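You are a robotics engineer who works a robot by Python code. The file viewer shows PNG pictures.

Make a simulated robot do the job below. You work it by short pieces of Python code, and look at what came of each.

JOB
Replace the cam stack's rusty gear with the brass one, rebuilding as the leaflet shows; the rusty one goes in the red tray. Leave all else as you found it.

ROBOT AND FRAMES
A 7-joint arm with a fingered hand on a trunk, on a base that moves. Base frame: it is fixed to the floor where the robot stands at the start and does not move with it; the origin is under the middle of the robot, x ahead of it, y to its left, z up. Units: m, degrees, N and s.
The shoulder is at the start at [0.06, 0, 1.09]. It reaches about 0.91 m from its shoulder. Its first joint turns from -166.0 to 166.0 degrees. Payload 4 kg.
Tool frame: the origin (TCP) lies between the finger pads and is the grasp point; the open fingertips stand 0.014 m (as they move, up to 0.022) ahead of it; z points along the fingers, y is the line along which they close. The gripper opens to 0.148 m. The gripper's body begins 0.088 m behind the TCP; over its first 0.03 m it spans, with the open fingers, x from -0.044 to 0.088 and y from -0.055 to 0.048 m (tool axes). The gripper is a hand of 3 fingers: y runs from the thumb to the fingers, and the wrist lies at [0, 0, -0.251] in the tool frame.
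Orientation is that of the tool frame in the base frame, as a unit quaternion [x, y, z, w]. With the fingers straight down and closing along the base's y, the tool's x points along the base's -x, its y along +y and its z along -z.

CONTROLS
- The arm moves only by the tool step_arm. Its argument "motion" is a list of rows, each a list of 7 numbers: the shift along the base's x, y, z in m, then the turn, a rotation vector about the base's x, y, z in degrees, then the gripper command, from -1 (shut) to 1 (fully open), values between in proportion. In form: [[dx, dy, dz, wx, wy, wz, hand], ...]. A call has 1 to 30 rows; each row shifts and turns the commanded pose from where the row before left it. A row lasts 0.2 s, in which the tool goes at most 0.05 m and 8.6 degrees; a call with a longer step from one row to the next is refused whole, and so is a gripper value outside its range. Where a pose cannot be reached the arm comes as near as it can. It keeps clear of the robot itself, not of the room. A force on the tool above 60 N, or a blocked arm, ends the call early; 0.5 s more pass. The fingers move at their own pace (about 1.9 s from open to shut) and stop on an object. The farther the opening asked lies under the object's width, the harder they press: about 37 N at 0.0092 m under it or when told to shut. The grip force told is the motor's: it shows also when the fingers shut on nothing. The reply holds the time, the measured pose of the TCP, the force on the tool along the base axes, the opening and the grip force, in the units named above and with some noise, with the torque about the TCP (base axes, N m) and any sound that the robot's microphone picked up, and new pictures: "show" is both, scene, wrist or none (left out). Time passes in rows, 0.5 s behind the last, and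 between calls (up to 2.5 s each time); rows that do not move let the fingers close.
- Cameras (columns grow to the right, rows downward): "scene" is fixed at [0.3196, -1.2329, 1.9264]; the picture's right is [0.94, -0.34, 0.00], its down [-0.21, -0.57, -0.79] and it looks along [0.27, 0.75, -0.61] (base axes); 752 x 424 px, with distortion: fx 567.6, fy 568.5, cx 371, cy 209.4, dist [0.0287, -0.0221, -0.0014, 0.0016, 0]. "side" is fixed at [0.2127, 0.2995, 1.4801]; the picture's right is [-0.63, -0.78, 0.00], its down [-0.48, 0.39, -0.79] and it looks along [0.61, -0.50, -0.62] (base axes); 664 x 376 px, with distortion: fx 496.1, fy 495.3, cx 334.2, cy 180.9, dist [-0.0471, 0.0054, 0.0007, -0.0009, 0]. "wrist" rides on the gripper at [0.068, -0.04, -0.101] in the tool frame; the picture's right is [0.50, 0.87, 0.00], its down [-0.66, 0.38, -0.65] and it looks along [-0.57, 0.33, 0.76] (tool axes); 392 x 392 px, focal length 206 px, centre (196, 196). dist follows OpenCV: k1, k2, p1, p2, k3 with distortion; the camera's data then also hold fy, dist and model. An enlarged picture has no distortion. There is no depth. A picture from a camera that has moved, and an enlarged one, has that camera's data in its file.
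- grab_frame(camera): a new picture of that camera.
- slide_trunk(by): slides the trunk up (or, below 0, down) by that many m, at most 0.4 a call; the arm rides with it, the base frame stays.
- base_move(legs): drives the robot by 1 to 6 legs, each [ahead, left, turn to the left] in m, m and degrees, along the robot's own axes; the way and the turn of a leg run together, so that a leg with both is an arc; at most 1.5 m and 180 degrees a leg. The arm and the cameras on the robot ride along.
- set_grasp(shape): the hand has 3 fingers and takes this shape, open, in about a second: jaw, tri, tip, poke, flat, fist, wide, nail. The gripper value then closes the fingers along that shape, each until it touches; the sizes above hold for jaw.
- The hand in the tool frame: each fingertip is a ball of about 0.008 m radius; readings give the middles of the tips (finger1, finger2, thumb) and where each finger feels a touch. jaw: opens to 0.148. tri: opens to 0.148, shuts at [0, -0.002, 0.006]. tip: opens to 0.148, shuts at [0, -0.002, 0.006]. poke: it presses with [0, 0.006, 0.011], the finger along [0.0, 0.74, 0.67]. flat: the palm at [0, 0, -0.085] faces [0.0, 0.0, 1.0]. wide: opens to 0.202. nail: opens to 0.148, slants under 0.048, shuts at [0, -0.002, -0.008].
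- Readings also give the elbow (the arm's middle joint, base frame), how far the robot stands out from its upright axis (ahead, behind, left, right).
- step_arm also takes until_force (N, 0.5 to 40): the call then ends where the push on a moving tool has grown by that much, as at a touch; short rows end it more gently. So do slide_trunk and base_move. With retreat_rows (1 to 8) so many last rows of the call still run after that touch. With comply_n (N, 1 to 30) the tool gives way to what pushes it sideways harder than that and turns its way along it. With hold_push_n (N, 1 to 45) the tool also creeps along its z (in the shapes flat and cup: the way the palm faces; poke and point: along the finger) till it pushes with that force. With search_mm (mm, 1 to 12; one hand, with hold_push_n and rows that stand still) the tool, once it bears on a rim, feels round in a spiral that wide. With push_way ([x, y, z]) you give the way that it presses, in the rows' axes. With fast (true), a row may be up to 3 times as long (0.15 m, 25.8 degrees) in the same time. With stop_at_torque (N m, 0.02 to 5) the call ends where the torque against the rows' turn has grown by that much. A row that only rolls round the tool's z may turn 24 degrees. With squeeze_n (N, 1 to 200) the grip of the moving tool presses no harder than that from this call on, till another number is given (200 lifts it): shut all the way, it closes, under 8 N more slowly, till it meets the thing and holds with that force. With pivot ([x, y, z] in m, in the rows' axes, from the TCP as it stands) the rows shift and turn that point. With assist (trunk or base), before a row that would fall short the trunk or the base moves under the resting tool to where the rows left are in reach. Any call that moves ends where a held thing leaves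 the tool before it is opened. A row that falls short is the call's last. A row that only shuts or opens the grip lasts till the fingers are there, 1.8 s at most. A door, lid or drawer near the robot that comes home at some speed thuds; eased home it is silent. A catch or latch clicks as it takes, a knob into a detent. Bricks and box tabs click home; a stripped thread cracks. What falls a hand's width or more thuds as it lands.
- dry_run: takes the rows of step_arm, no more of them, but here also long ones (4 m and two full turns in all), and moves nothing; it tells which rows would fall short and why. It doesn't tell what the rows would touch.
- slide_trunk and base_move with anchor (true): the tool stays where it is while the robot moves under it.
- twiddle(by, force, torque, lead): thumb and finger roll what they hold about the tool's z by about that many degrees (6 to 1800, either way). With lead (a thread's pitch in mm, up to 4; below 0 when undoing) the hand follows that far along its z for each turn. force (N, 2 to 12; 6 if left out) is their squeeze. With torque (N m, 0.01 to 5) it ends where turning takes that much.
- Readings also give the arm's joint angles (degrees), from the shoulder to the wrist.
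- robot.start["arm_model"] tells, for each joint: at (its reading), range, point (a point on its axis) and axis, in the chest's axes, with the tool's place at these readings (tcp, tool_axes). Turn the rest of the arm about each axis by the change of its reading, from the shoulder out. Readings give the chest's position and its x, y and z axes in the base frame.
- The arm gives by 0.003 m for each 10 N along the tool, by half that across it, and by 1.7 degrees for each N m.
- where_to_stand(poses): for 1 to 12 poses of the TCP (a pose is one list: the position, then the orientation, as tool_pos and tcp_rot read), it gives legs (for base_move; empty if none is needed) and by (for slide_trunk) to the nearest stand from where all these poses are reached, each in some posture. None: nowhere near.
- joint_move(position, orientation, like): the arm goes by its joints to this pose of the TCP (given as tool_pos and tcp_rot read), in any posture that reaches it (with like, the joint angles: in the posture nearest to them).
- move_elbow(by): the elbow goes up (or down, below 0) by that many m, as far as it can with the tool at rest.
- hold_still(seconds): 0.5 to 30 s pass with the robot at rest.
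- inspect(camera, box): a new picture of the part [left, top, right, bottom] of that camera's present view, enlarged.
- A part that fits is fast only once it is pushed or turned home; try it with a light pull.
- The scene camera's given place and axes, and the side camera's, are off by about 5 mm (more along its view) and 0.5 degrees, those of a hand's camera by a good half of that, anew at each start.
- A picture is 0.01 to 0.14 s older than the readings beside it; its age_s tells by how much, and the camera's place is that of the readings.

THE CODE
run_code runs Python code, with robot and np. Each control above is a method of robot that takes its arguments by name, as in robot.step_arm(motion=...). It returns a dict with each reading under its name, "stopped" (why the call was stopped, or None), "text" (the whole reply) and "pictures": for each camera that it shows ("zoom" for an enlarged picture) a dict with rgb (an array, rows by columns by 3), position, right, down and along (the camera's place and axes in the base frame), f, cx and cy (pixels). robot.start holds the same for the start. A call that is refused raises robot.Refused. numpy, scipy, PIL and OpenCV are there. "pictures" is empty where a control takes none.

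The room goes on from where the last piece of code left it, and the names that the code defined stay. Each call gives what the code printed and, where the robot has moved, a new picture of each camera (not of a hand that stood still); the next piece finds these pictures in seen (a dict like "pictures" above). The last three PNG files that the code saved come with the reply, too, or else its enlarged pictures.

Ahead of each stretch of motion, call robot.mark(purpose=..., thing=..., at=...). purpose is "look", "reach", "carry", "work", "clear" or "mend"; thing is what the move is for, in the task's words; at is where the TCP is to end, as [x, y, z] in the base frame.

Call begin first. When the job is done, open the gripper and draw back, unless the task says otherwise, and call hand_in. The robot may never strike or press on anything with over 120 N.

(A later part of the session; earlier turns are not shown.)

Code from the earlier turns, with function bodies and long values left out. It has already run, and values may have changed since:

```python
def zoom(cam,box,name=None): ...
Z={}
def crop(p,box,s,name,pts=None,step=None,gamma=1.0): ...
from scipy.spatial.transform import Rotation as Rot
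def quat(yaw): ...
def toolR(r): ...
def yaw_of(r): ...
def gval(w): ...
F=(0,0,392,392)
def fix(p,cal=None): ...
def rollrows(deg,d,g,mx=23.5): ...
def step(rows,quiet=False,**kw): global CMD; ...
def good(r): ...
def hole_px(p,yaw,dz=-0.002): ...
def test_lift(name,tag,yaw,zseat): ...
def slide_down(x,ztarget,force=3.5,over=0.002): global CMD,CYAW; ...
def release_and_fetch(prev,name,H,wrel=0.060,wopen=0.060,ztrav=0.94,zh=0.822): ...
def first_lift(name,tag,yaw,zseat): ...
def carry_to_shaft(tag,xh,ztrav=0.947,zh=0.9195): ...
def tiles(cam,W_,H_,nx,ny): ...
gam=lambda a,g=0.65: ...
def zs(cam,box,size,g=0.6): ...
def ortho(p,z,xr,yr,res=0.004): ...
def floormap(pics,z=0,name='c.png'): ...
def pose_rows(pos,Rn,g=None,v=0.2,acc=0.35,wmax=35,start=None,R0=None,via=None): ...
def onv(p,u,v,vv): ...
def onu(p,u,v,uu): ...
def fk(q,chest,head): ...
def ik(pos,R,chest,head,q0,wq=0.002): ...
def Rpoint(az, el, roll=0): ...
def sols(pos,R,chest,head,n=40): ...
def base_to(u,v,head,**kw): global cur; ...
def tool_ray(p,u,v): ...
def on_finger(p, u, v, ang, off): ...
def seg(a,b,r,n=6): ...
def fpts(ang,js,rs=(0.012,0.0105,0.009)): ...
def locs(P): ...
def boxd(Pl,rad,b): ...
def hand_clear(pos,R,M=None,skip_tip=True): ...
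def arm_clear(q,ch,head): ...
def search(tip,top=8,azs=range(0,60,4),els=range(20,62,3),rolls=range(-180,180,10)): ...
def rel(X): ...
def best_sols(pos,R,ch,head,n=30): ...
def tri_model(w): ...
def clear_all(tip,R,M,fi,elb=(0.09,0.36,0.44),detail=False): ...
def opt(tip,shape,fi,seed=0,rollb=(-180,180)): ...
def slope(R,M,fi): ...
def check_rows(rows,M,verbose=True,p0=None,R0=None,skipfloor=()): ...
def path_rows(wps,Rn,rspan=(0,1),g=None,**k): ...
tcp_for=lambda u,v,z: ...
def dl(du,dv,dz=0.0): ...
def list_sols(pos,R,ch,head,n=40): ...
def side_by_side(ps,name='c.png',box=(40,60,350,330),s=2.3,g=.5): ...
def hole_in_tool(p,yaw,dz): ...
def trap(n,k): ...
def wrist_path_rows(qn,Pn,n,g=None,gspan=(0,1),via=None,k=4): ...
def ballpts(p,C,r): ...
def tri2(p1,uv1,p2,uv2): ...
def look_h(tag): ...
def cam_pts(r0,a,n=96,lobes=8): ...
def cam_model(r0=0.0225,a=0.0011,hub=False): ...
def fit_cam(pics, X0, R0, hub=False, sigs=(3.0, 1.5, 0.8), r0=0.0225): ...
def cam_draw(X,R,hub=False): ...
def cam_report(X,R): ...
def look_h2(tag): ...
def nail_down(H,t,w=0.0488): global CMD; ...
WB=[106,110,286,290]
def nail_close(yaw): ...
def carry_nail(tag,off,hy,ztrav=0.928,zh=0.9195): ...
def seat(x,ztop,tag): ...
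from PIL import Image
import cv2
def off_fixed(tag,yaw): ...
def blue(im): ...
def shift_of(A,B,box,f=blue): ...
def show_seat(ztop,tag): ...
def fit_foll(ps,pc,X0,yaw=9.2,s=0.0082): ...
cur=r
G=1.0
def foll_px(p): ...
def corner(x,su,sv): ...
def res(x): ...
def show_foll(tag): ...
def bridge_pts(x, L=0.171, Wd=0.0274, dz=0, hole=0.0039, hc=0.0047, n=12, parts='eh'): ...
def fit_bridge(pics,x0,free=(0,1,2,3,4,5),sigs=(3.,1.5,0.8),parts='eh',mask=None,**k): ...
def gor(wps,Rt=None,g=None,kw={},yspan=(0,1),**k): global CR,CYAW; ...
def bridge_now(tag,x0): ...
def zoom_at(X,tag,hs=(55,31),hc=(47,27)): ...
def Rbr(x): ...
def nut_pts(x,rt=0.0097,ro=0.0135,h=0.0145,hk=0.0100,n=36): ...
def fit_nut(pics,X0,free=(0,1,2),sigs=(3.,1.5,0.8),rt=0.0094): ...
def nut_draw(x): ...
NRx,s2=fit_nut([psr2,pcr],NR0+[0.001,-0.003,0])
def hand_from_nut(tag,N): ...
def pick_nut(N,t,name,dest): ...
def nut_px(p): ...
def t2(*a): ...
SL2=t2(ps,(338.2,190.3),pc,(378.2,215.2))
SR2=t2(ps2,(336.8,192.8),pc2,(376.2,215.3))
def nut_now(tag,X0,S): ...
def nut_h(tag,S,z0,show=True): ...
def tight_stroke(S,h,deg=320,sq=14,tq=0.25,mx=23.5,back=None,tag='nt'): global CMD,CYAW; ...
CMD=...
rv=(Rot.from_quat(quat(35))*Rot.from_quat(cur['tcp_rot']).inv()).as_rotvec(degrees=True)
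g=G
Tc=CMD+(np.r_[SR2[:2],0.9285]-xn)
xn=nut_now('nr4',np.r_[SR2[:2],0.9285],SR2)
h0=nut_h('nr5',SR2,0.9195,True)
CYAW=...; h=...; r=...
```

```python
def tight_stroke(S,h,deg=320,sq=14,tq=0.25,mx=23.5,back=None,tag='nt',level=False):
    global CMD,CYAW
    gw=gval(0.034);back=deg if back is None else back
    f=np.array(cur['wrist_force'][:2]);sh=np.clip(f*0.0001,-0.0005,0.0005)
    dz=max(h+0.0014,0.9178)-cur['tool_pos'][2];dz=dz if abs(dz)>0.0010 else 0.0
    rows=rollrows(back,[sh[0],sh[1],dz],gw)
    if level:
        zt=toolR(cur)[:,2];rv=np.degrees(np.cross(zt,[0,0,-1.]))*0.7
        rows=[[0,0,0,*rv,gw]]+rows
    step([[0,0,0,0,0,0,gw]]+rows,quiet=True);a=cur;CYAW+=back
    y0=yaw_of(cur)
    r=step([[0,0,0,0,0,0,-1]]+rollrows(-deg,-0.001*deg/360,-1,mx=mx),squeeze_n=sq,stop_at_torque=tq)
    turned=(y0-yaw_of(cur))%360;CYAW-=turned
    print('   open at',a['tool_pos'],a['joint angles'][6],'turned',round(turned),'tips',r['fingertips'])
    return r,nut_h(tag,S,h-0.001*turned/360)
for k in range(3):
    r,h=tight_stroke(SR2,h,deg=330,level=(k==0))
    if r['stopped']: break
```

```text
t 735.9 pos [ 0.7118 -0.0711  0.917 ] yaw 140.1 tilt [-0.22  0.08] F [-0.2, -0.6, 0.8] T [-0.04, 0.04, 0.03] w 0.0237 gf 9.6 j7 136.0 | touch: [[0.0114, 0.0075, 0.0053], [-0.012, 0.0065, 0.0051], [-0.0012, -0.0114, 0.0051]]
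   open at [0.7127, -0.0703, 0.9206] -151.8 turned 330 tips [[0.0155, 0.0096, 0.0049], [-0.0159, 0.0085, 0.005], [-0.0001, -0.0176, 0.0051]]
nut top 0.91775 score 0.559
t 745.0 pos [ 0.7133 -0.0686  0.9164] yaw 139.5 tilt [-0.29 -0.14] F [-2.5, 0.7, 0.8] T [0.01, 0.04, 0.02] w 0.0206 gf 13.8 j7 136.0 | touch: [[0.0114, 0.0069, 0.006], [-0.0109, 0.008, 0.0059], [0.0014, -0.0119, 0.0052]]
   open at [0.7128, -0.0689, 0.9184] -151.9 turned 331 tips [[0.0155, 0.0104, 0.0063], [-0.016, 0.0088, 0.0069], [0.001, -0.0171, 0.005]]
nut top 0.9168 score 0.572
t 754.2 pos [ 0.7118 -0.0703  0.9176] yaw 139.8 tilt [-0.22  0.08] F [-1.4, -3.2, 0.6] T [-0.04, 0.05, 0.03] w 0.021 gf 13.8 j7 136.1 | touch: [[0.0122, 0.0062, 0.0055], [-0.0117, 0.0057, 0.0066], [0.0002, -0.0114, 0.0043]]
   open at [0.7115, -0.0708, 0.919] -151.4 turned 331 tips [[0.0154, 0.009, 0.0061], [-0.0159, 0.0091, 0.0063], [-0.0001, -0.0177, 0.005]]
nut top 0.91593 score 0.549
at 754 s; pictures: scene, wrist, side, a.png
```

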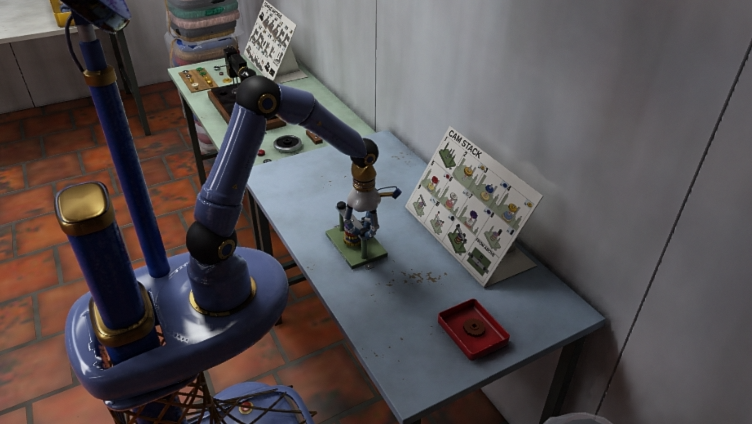

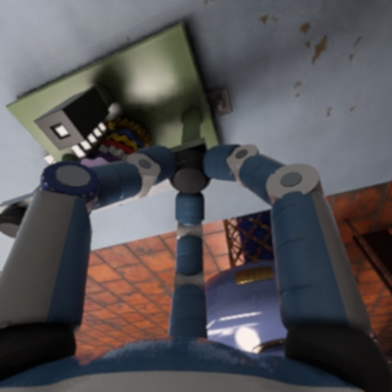

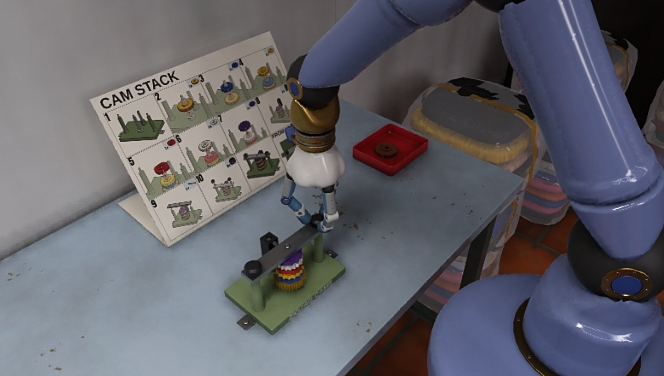

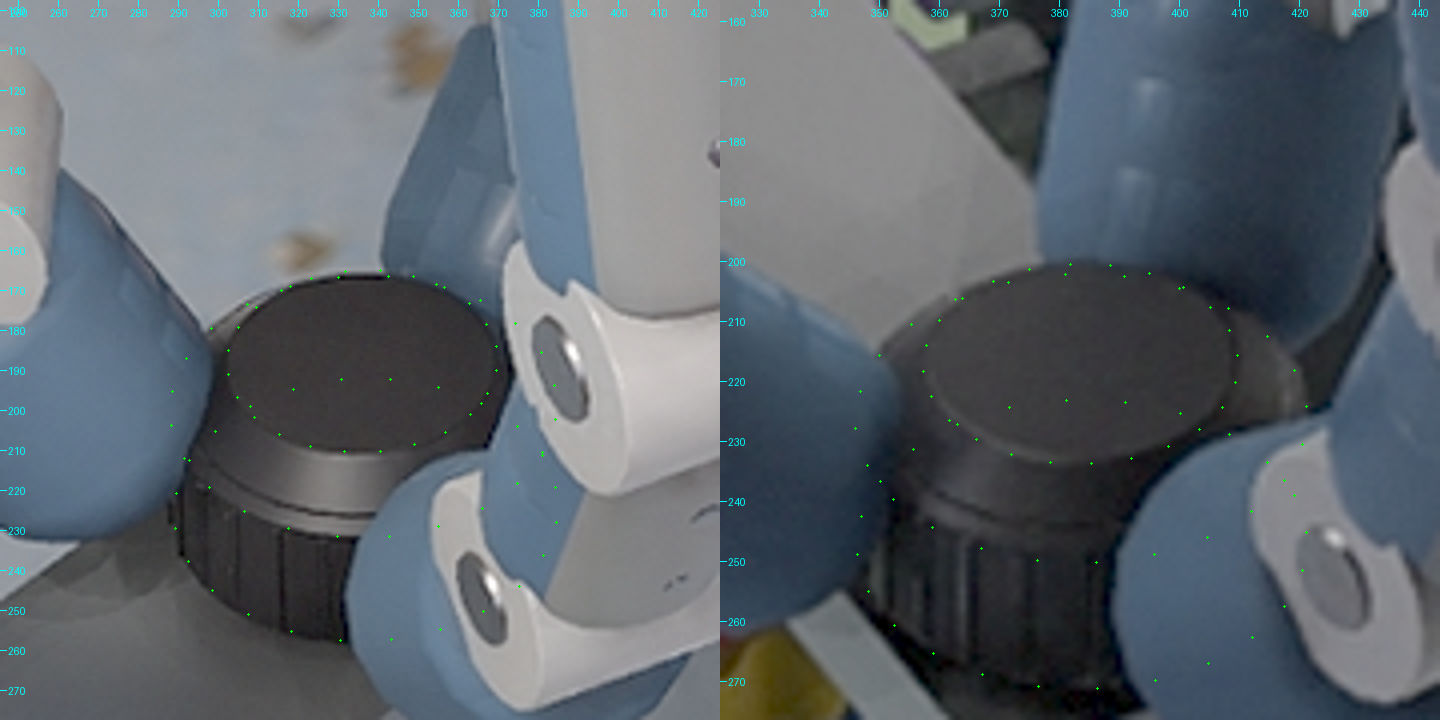

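```python
r,h=tight_stroke(SR2,h,deg=330,mx=12.5,tq=0.27,sq=16);print(r['text'].split('chest axes')[1][80:])
```

```text
t 765.5 pos [ 0.7125 -0.0686  0.9156] yaw -177.7 tilt [ 0.   -0.11] F [0.2, 0.6, 0.2] T [-0.01, -0.02, 0.26] w 0.0217 gf 16.0 j7 98.1 STOP stopped in row 26: the torque grew by the amount asked; the commanded pose is now the measured one | touch: [[0.0123, 0.0059, 0.005], [-0.0121, 0.0089, 0.0062], [0.0002, -0.0117, 0.0049]]
   open at [0.7132, -0.0708, 0.9175] -151.1 turned 288 tips [[0.017, 0.0061, 0.0052], [-0.0153, 0.0135, 0.0064], [0.0, -0.0155, 0.0047]]
nut top 0.91521 score 0.528

stopped in row 26: the torque grew by the amount asked; the commanded pose is now the measured one
at 766 s; pictures: scene, wrist, side, a.png
```

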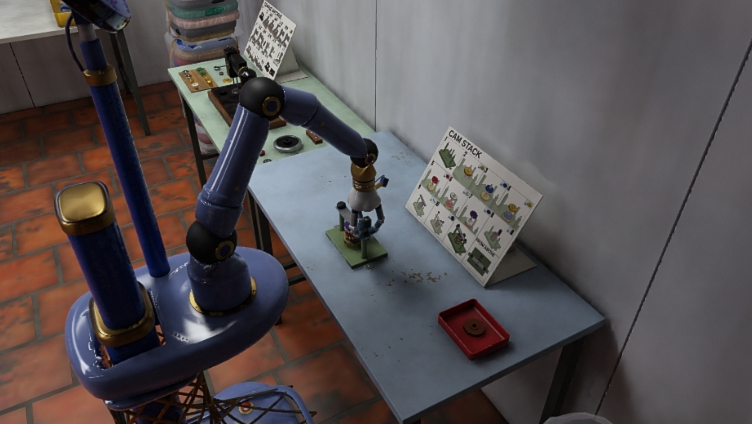

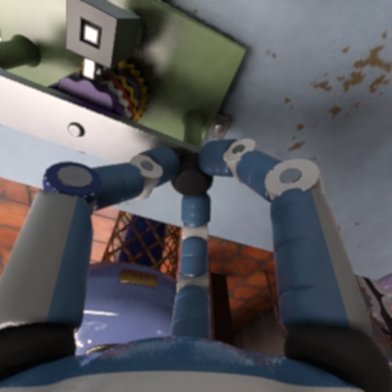

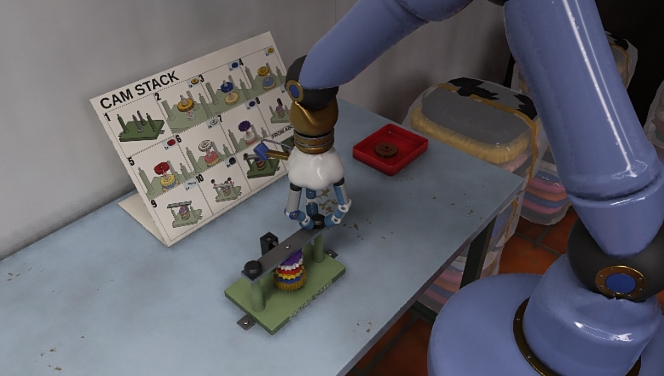

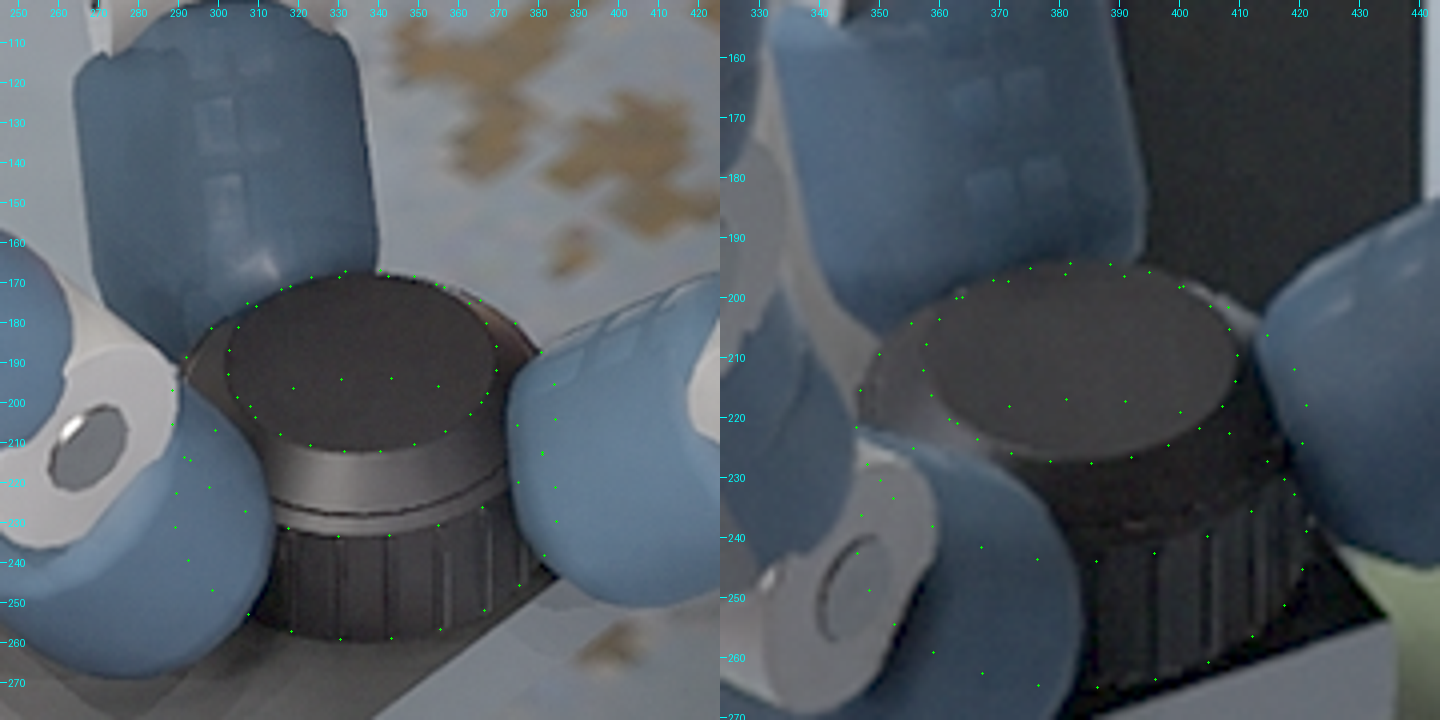

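```python
r=step([[0,0,0.001,0,0,0,-1]]*3,until_force=4)
h=nut_h('nr10',SR2,0.9152,False)
if h<0.9158:
    Te=np.array([0.62,-0.20,1.03])
    robot.mark(purpose="clear",thing="right thumb nut",at=list(Te))
    step([[0,0,0,0,0,0,gval(0.040)]],quiet=True);print('released',cur['width'],cur['wrist_force'],cur.get('touch'))
    CMD=np.array(cur['tool_pos']);CR=Rot.from_quat(cur['tcp_rot'])
    r=gor([[CMD[0],CMD[1],0.985],Te],None,1.0,rad=0.03,gspan=(0.3,0.8),kw=dict(squeeze_n=200));print(r['fingertips'],r['joint angles'])
    print(nut_h('fl',SL2,0.9147,False),nut_h('fr',SR2,0.9152,False))
    Z['fin_s']=zoom('side',[205,205,375,340]);Z['fin_c']=zoom('scene',[300,190,420,275])
    Image.fromarray(Z['fin_s']['rgb']).resize((Z['fin_s']['rgb'].shape[1]*2,Z['fin_s']['rgb'].shape[0]*2),Image.BICUBIC).save('a.png')
    Image.fromarray(Z['fin_c']['rgb']).resize((Z['fin_c']['rgb'].shape[1]*2,Z['fin_c']['rgb'].shape[0]*2),Image.BICUBIC).save('b.png')
```

```text
t 766.8 pos [ 0.7134 -0.0702  0.9179] yaw -177.3 tilt [-0.11 -0.12] F [0.5, -3.3, -0.9] T [0.01, -0.01, 0.33] w 0.0209 gf 16.2 j7 97.6 STOP stopped in row 3: the force on the tool changed by as much as was asked; the commanded pose now lies on the row's line, as far along as the tool got | touch: [[0.0062, 0.0121, 0.0045], [-0.0118, 0.0071, 0.0058], [-0.0001, -0.0117, 0.0066]]
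nut top 0.91523 score 0.495
released 0.0405 [-0.1, -0.3, -0.4] None
t 770.7 pos [ 0.6184 -0.2014  1.0295] yaw -177.7 tilt [0. 0.] F [0.7, -0.3, -0.6] T [0.0, 0.0, 0.02] w 0.1379 gf 0.0 j7 86.5
[[0.0697, 0.0395, 0.0055], [-0.0705, 0.0407, 0.0059], [0.0001, -0.0808, 0.0065]] [-8.7, -2.9, -19.9, 125.4, -1.2, 57.4, 86.5]
nut top 0.91465 score 0.39
nut top 0.91534 score 0.662
0.9146529296874999 0.915340234375
at 771 s; pictures: scene, wrist, side, a.png, b.png
```

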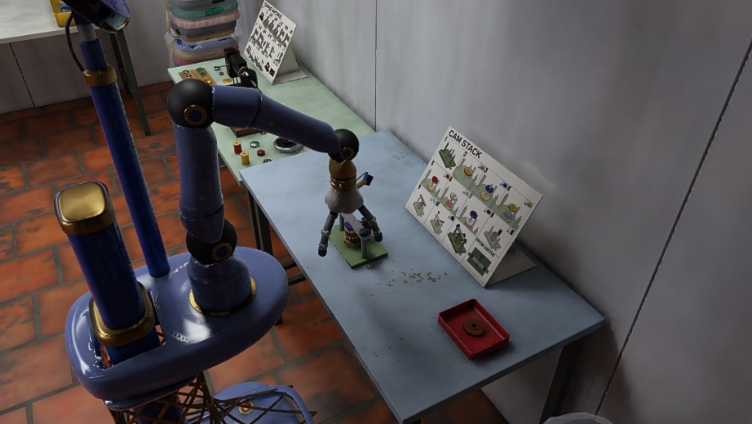

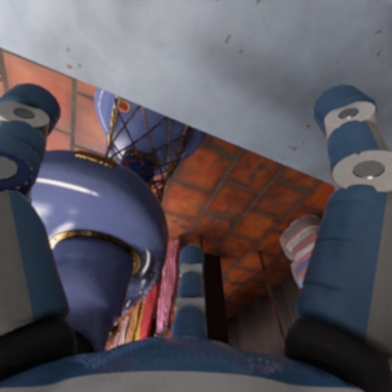

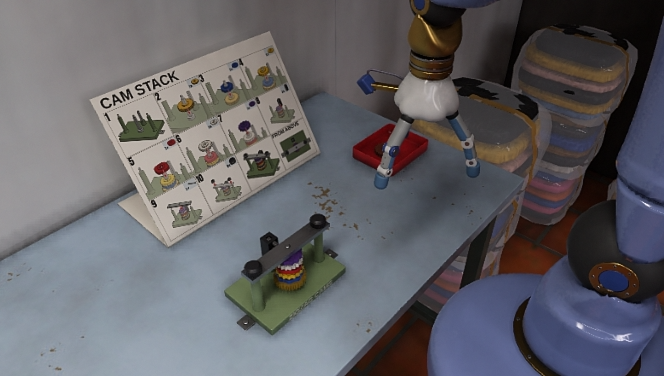

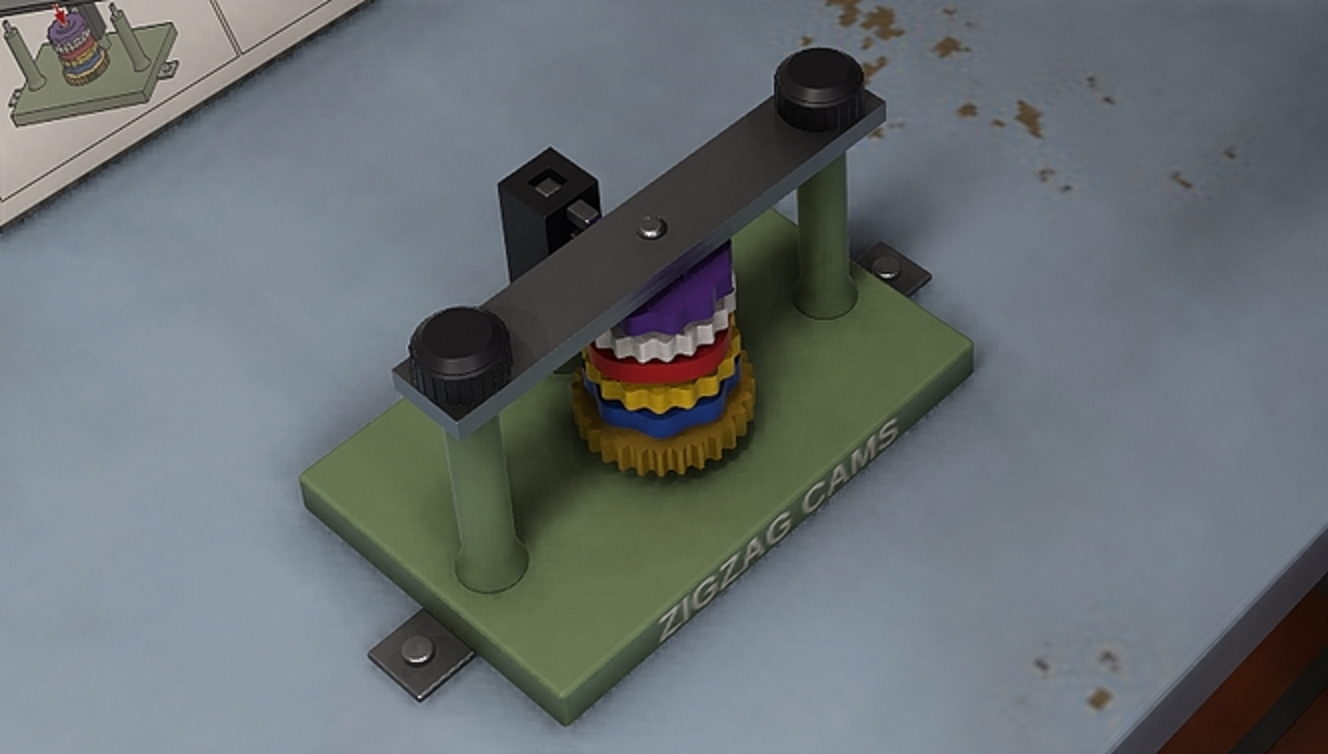

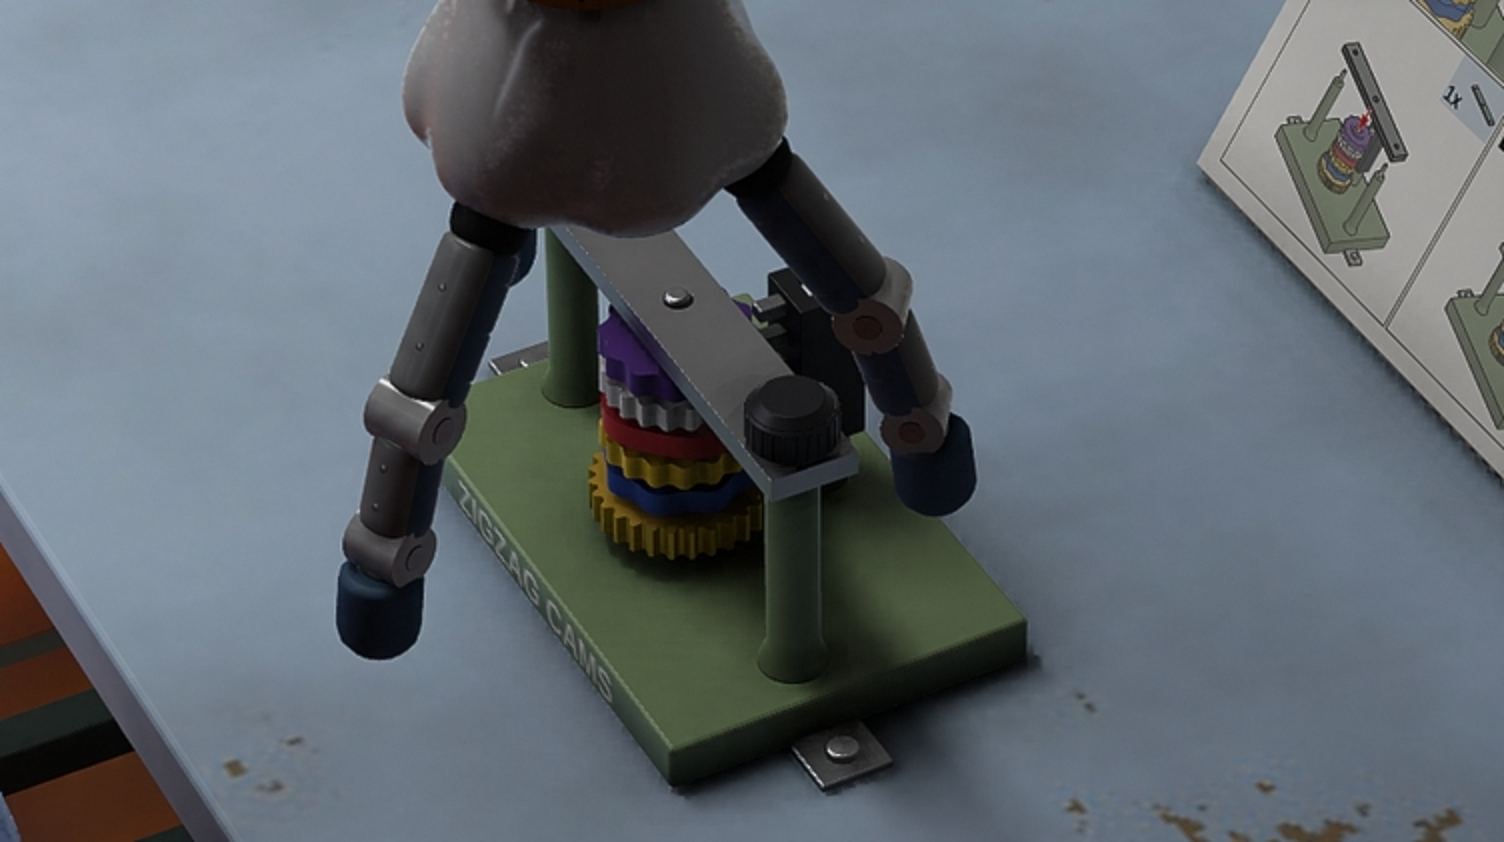

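```python
p=robot.grab_frame(camera='scene')['pictures']['scene']['rgb'];q=robot.grab_frame(camera='side')['pictures']['side']['rgb']
s0=robot.start['pictures']
top=np.hstack([s0['scene']['rgb'],p]);bot=np.hstack([s0['side']['rgb'],q]) if 'side' in s0 else q
W_=max(top.shape[1],bot.shape[1]);pad=lambda a:np.pad(a,((0,0),(0,W_-a.shape[1]),(0,0)))
Image.fromarray(np.vstack([pad(top),pad(bot)])).save('a.png')
L=zoom('side',[85,25,330,250])['rgb'];Image.fromarray(L).resize((L.shape[1]*2,L.shape[0]*2),Image.BICUBIC).save('b.png')
L2=zoom('side',[215,105,325,190])['rgb'];L3_=zoom('scene',[425,290,525,365])['rgb']
Image.fromarray(np.hstack([cv2.resize(L2,(752,int(752*L2.shape[0]/L2.shape[1])))[:420],cv2.resize(L3_,(752,int(752*L3_.shape[0]/L3_.shape[1])))[:420]])).save('c.png')
```

```text
at 771 s; pictures: a.png, b.png, c.png
```

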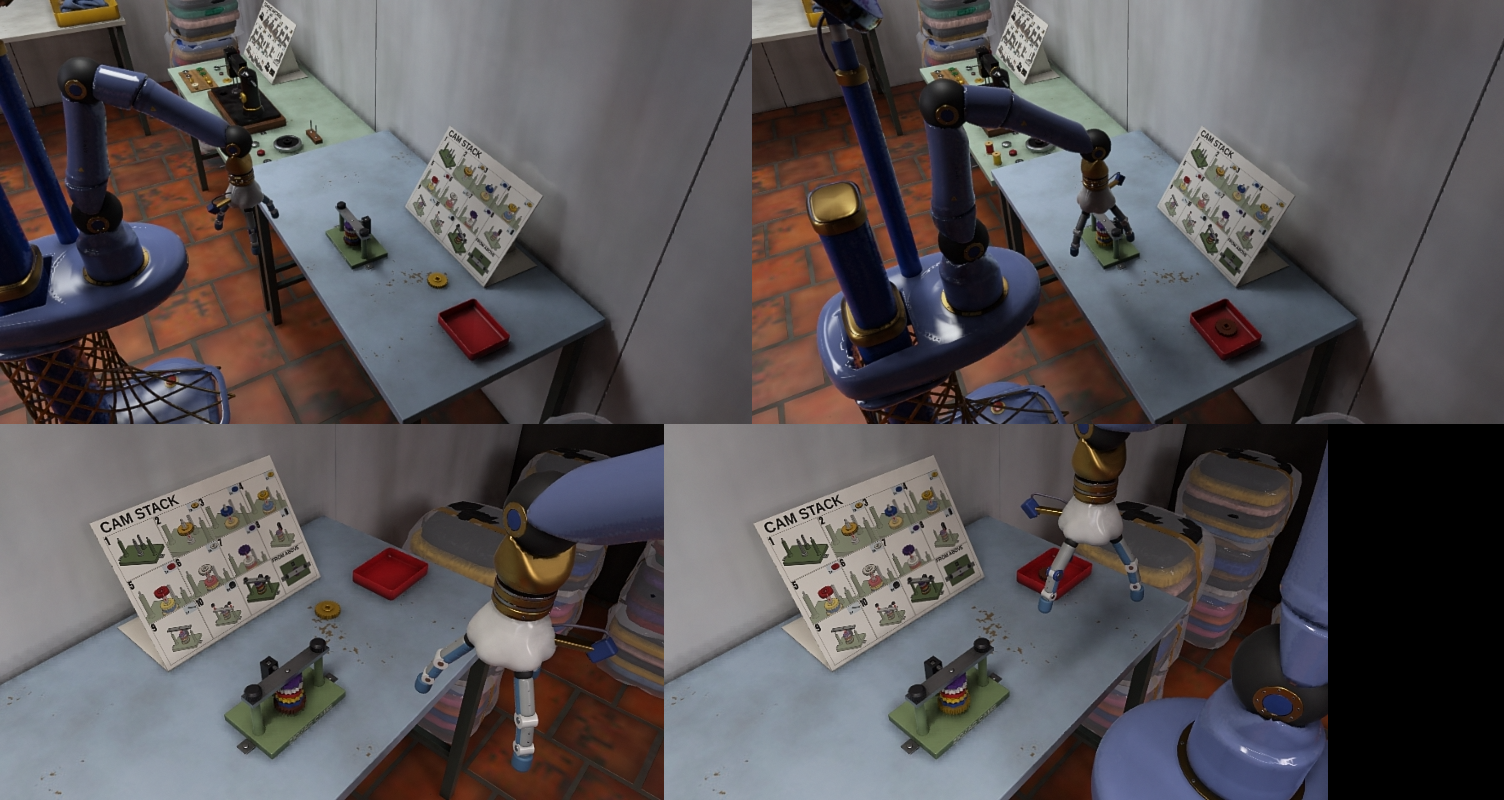

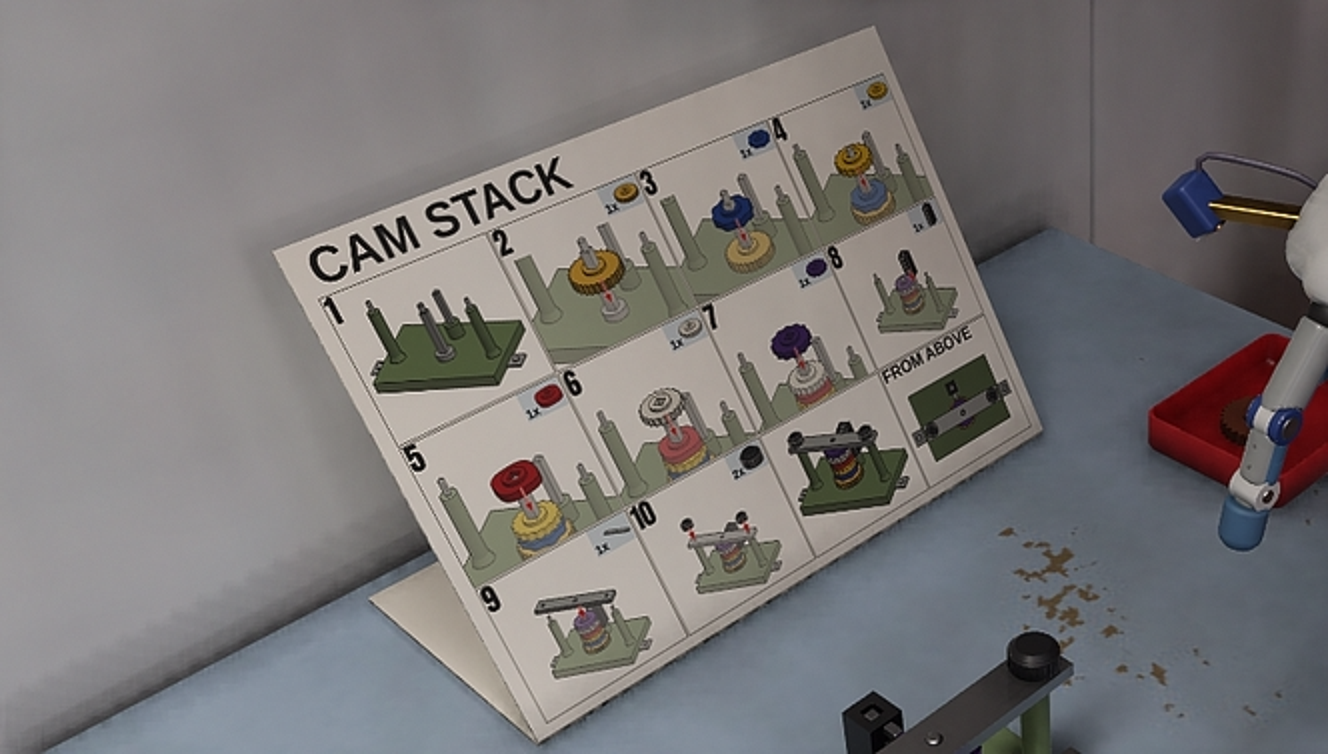

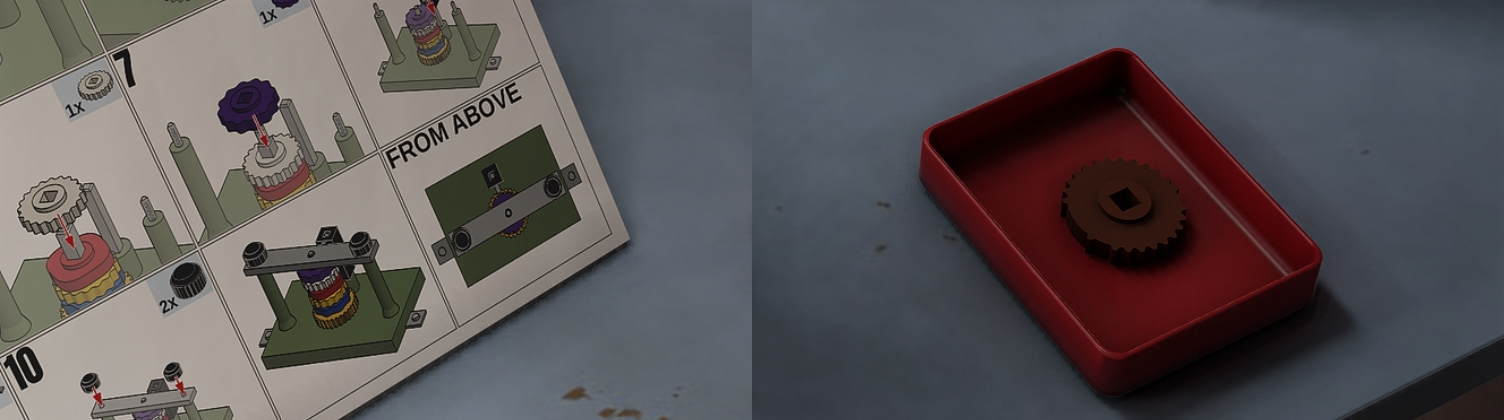

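Request:
hand_in()

```text
Handed in.
```

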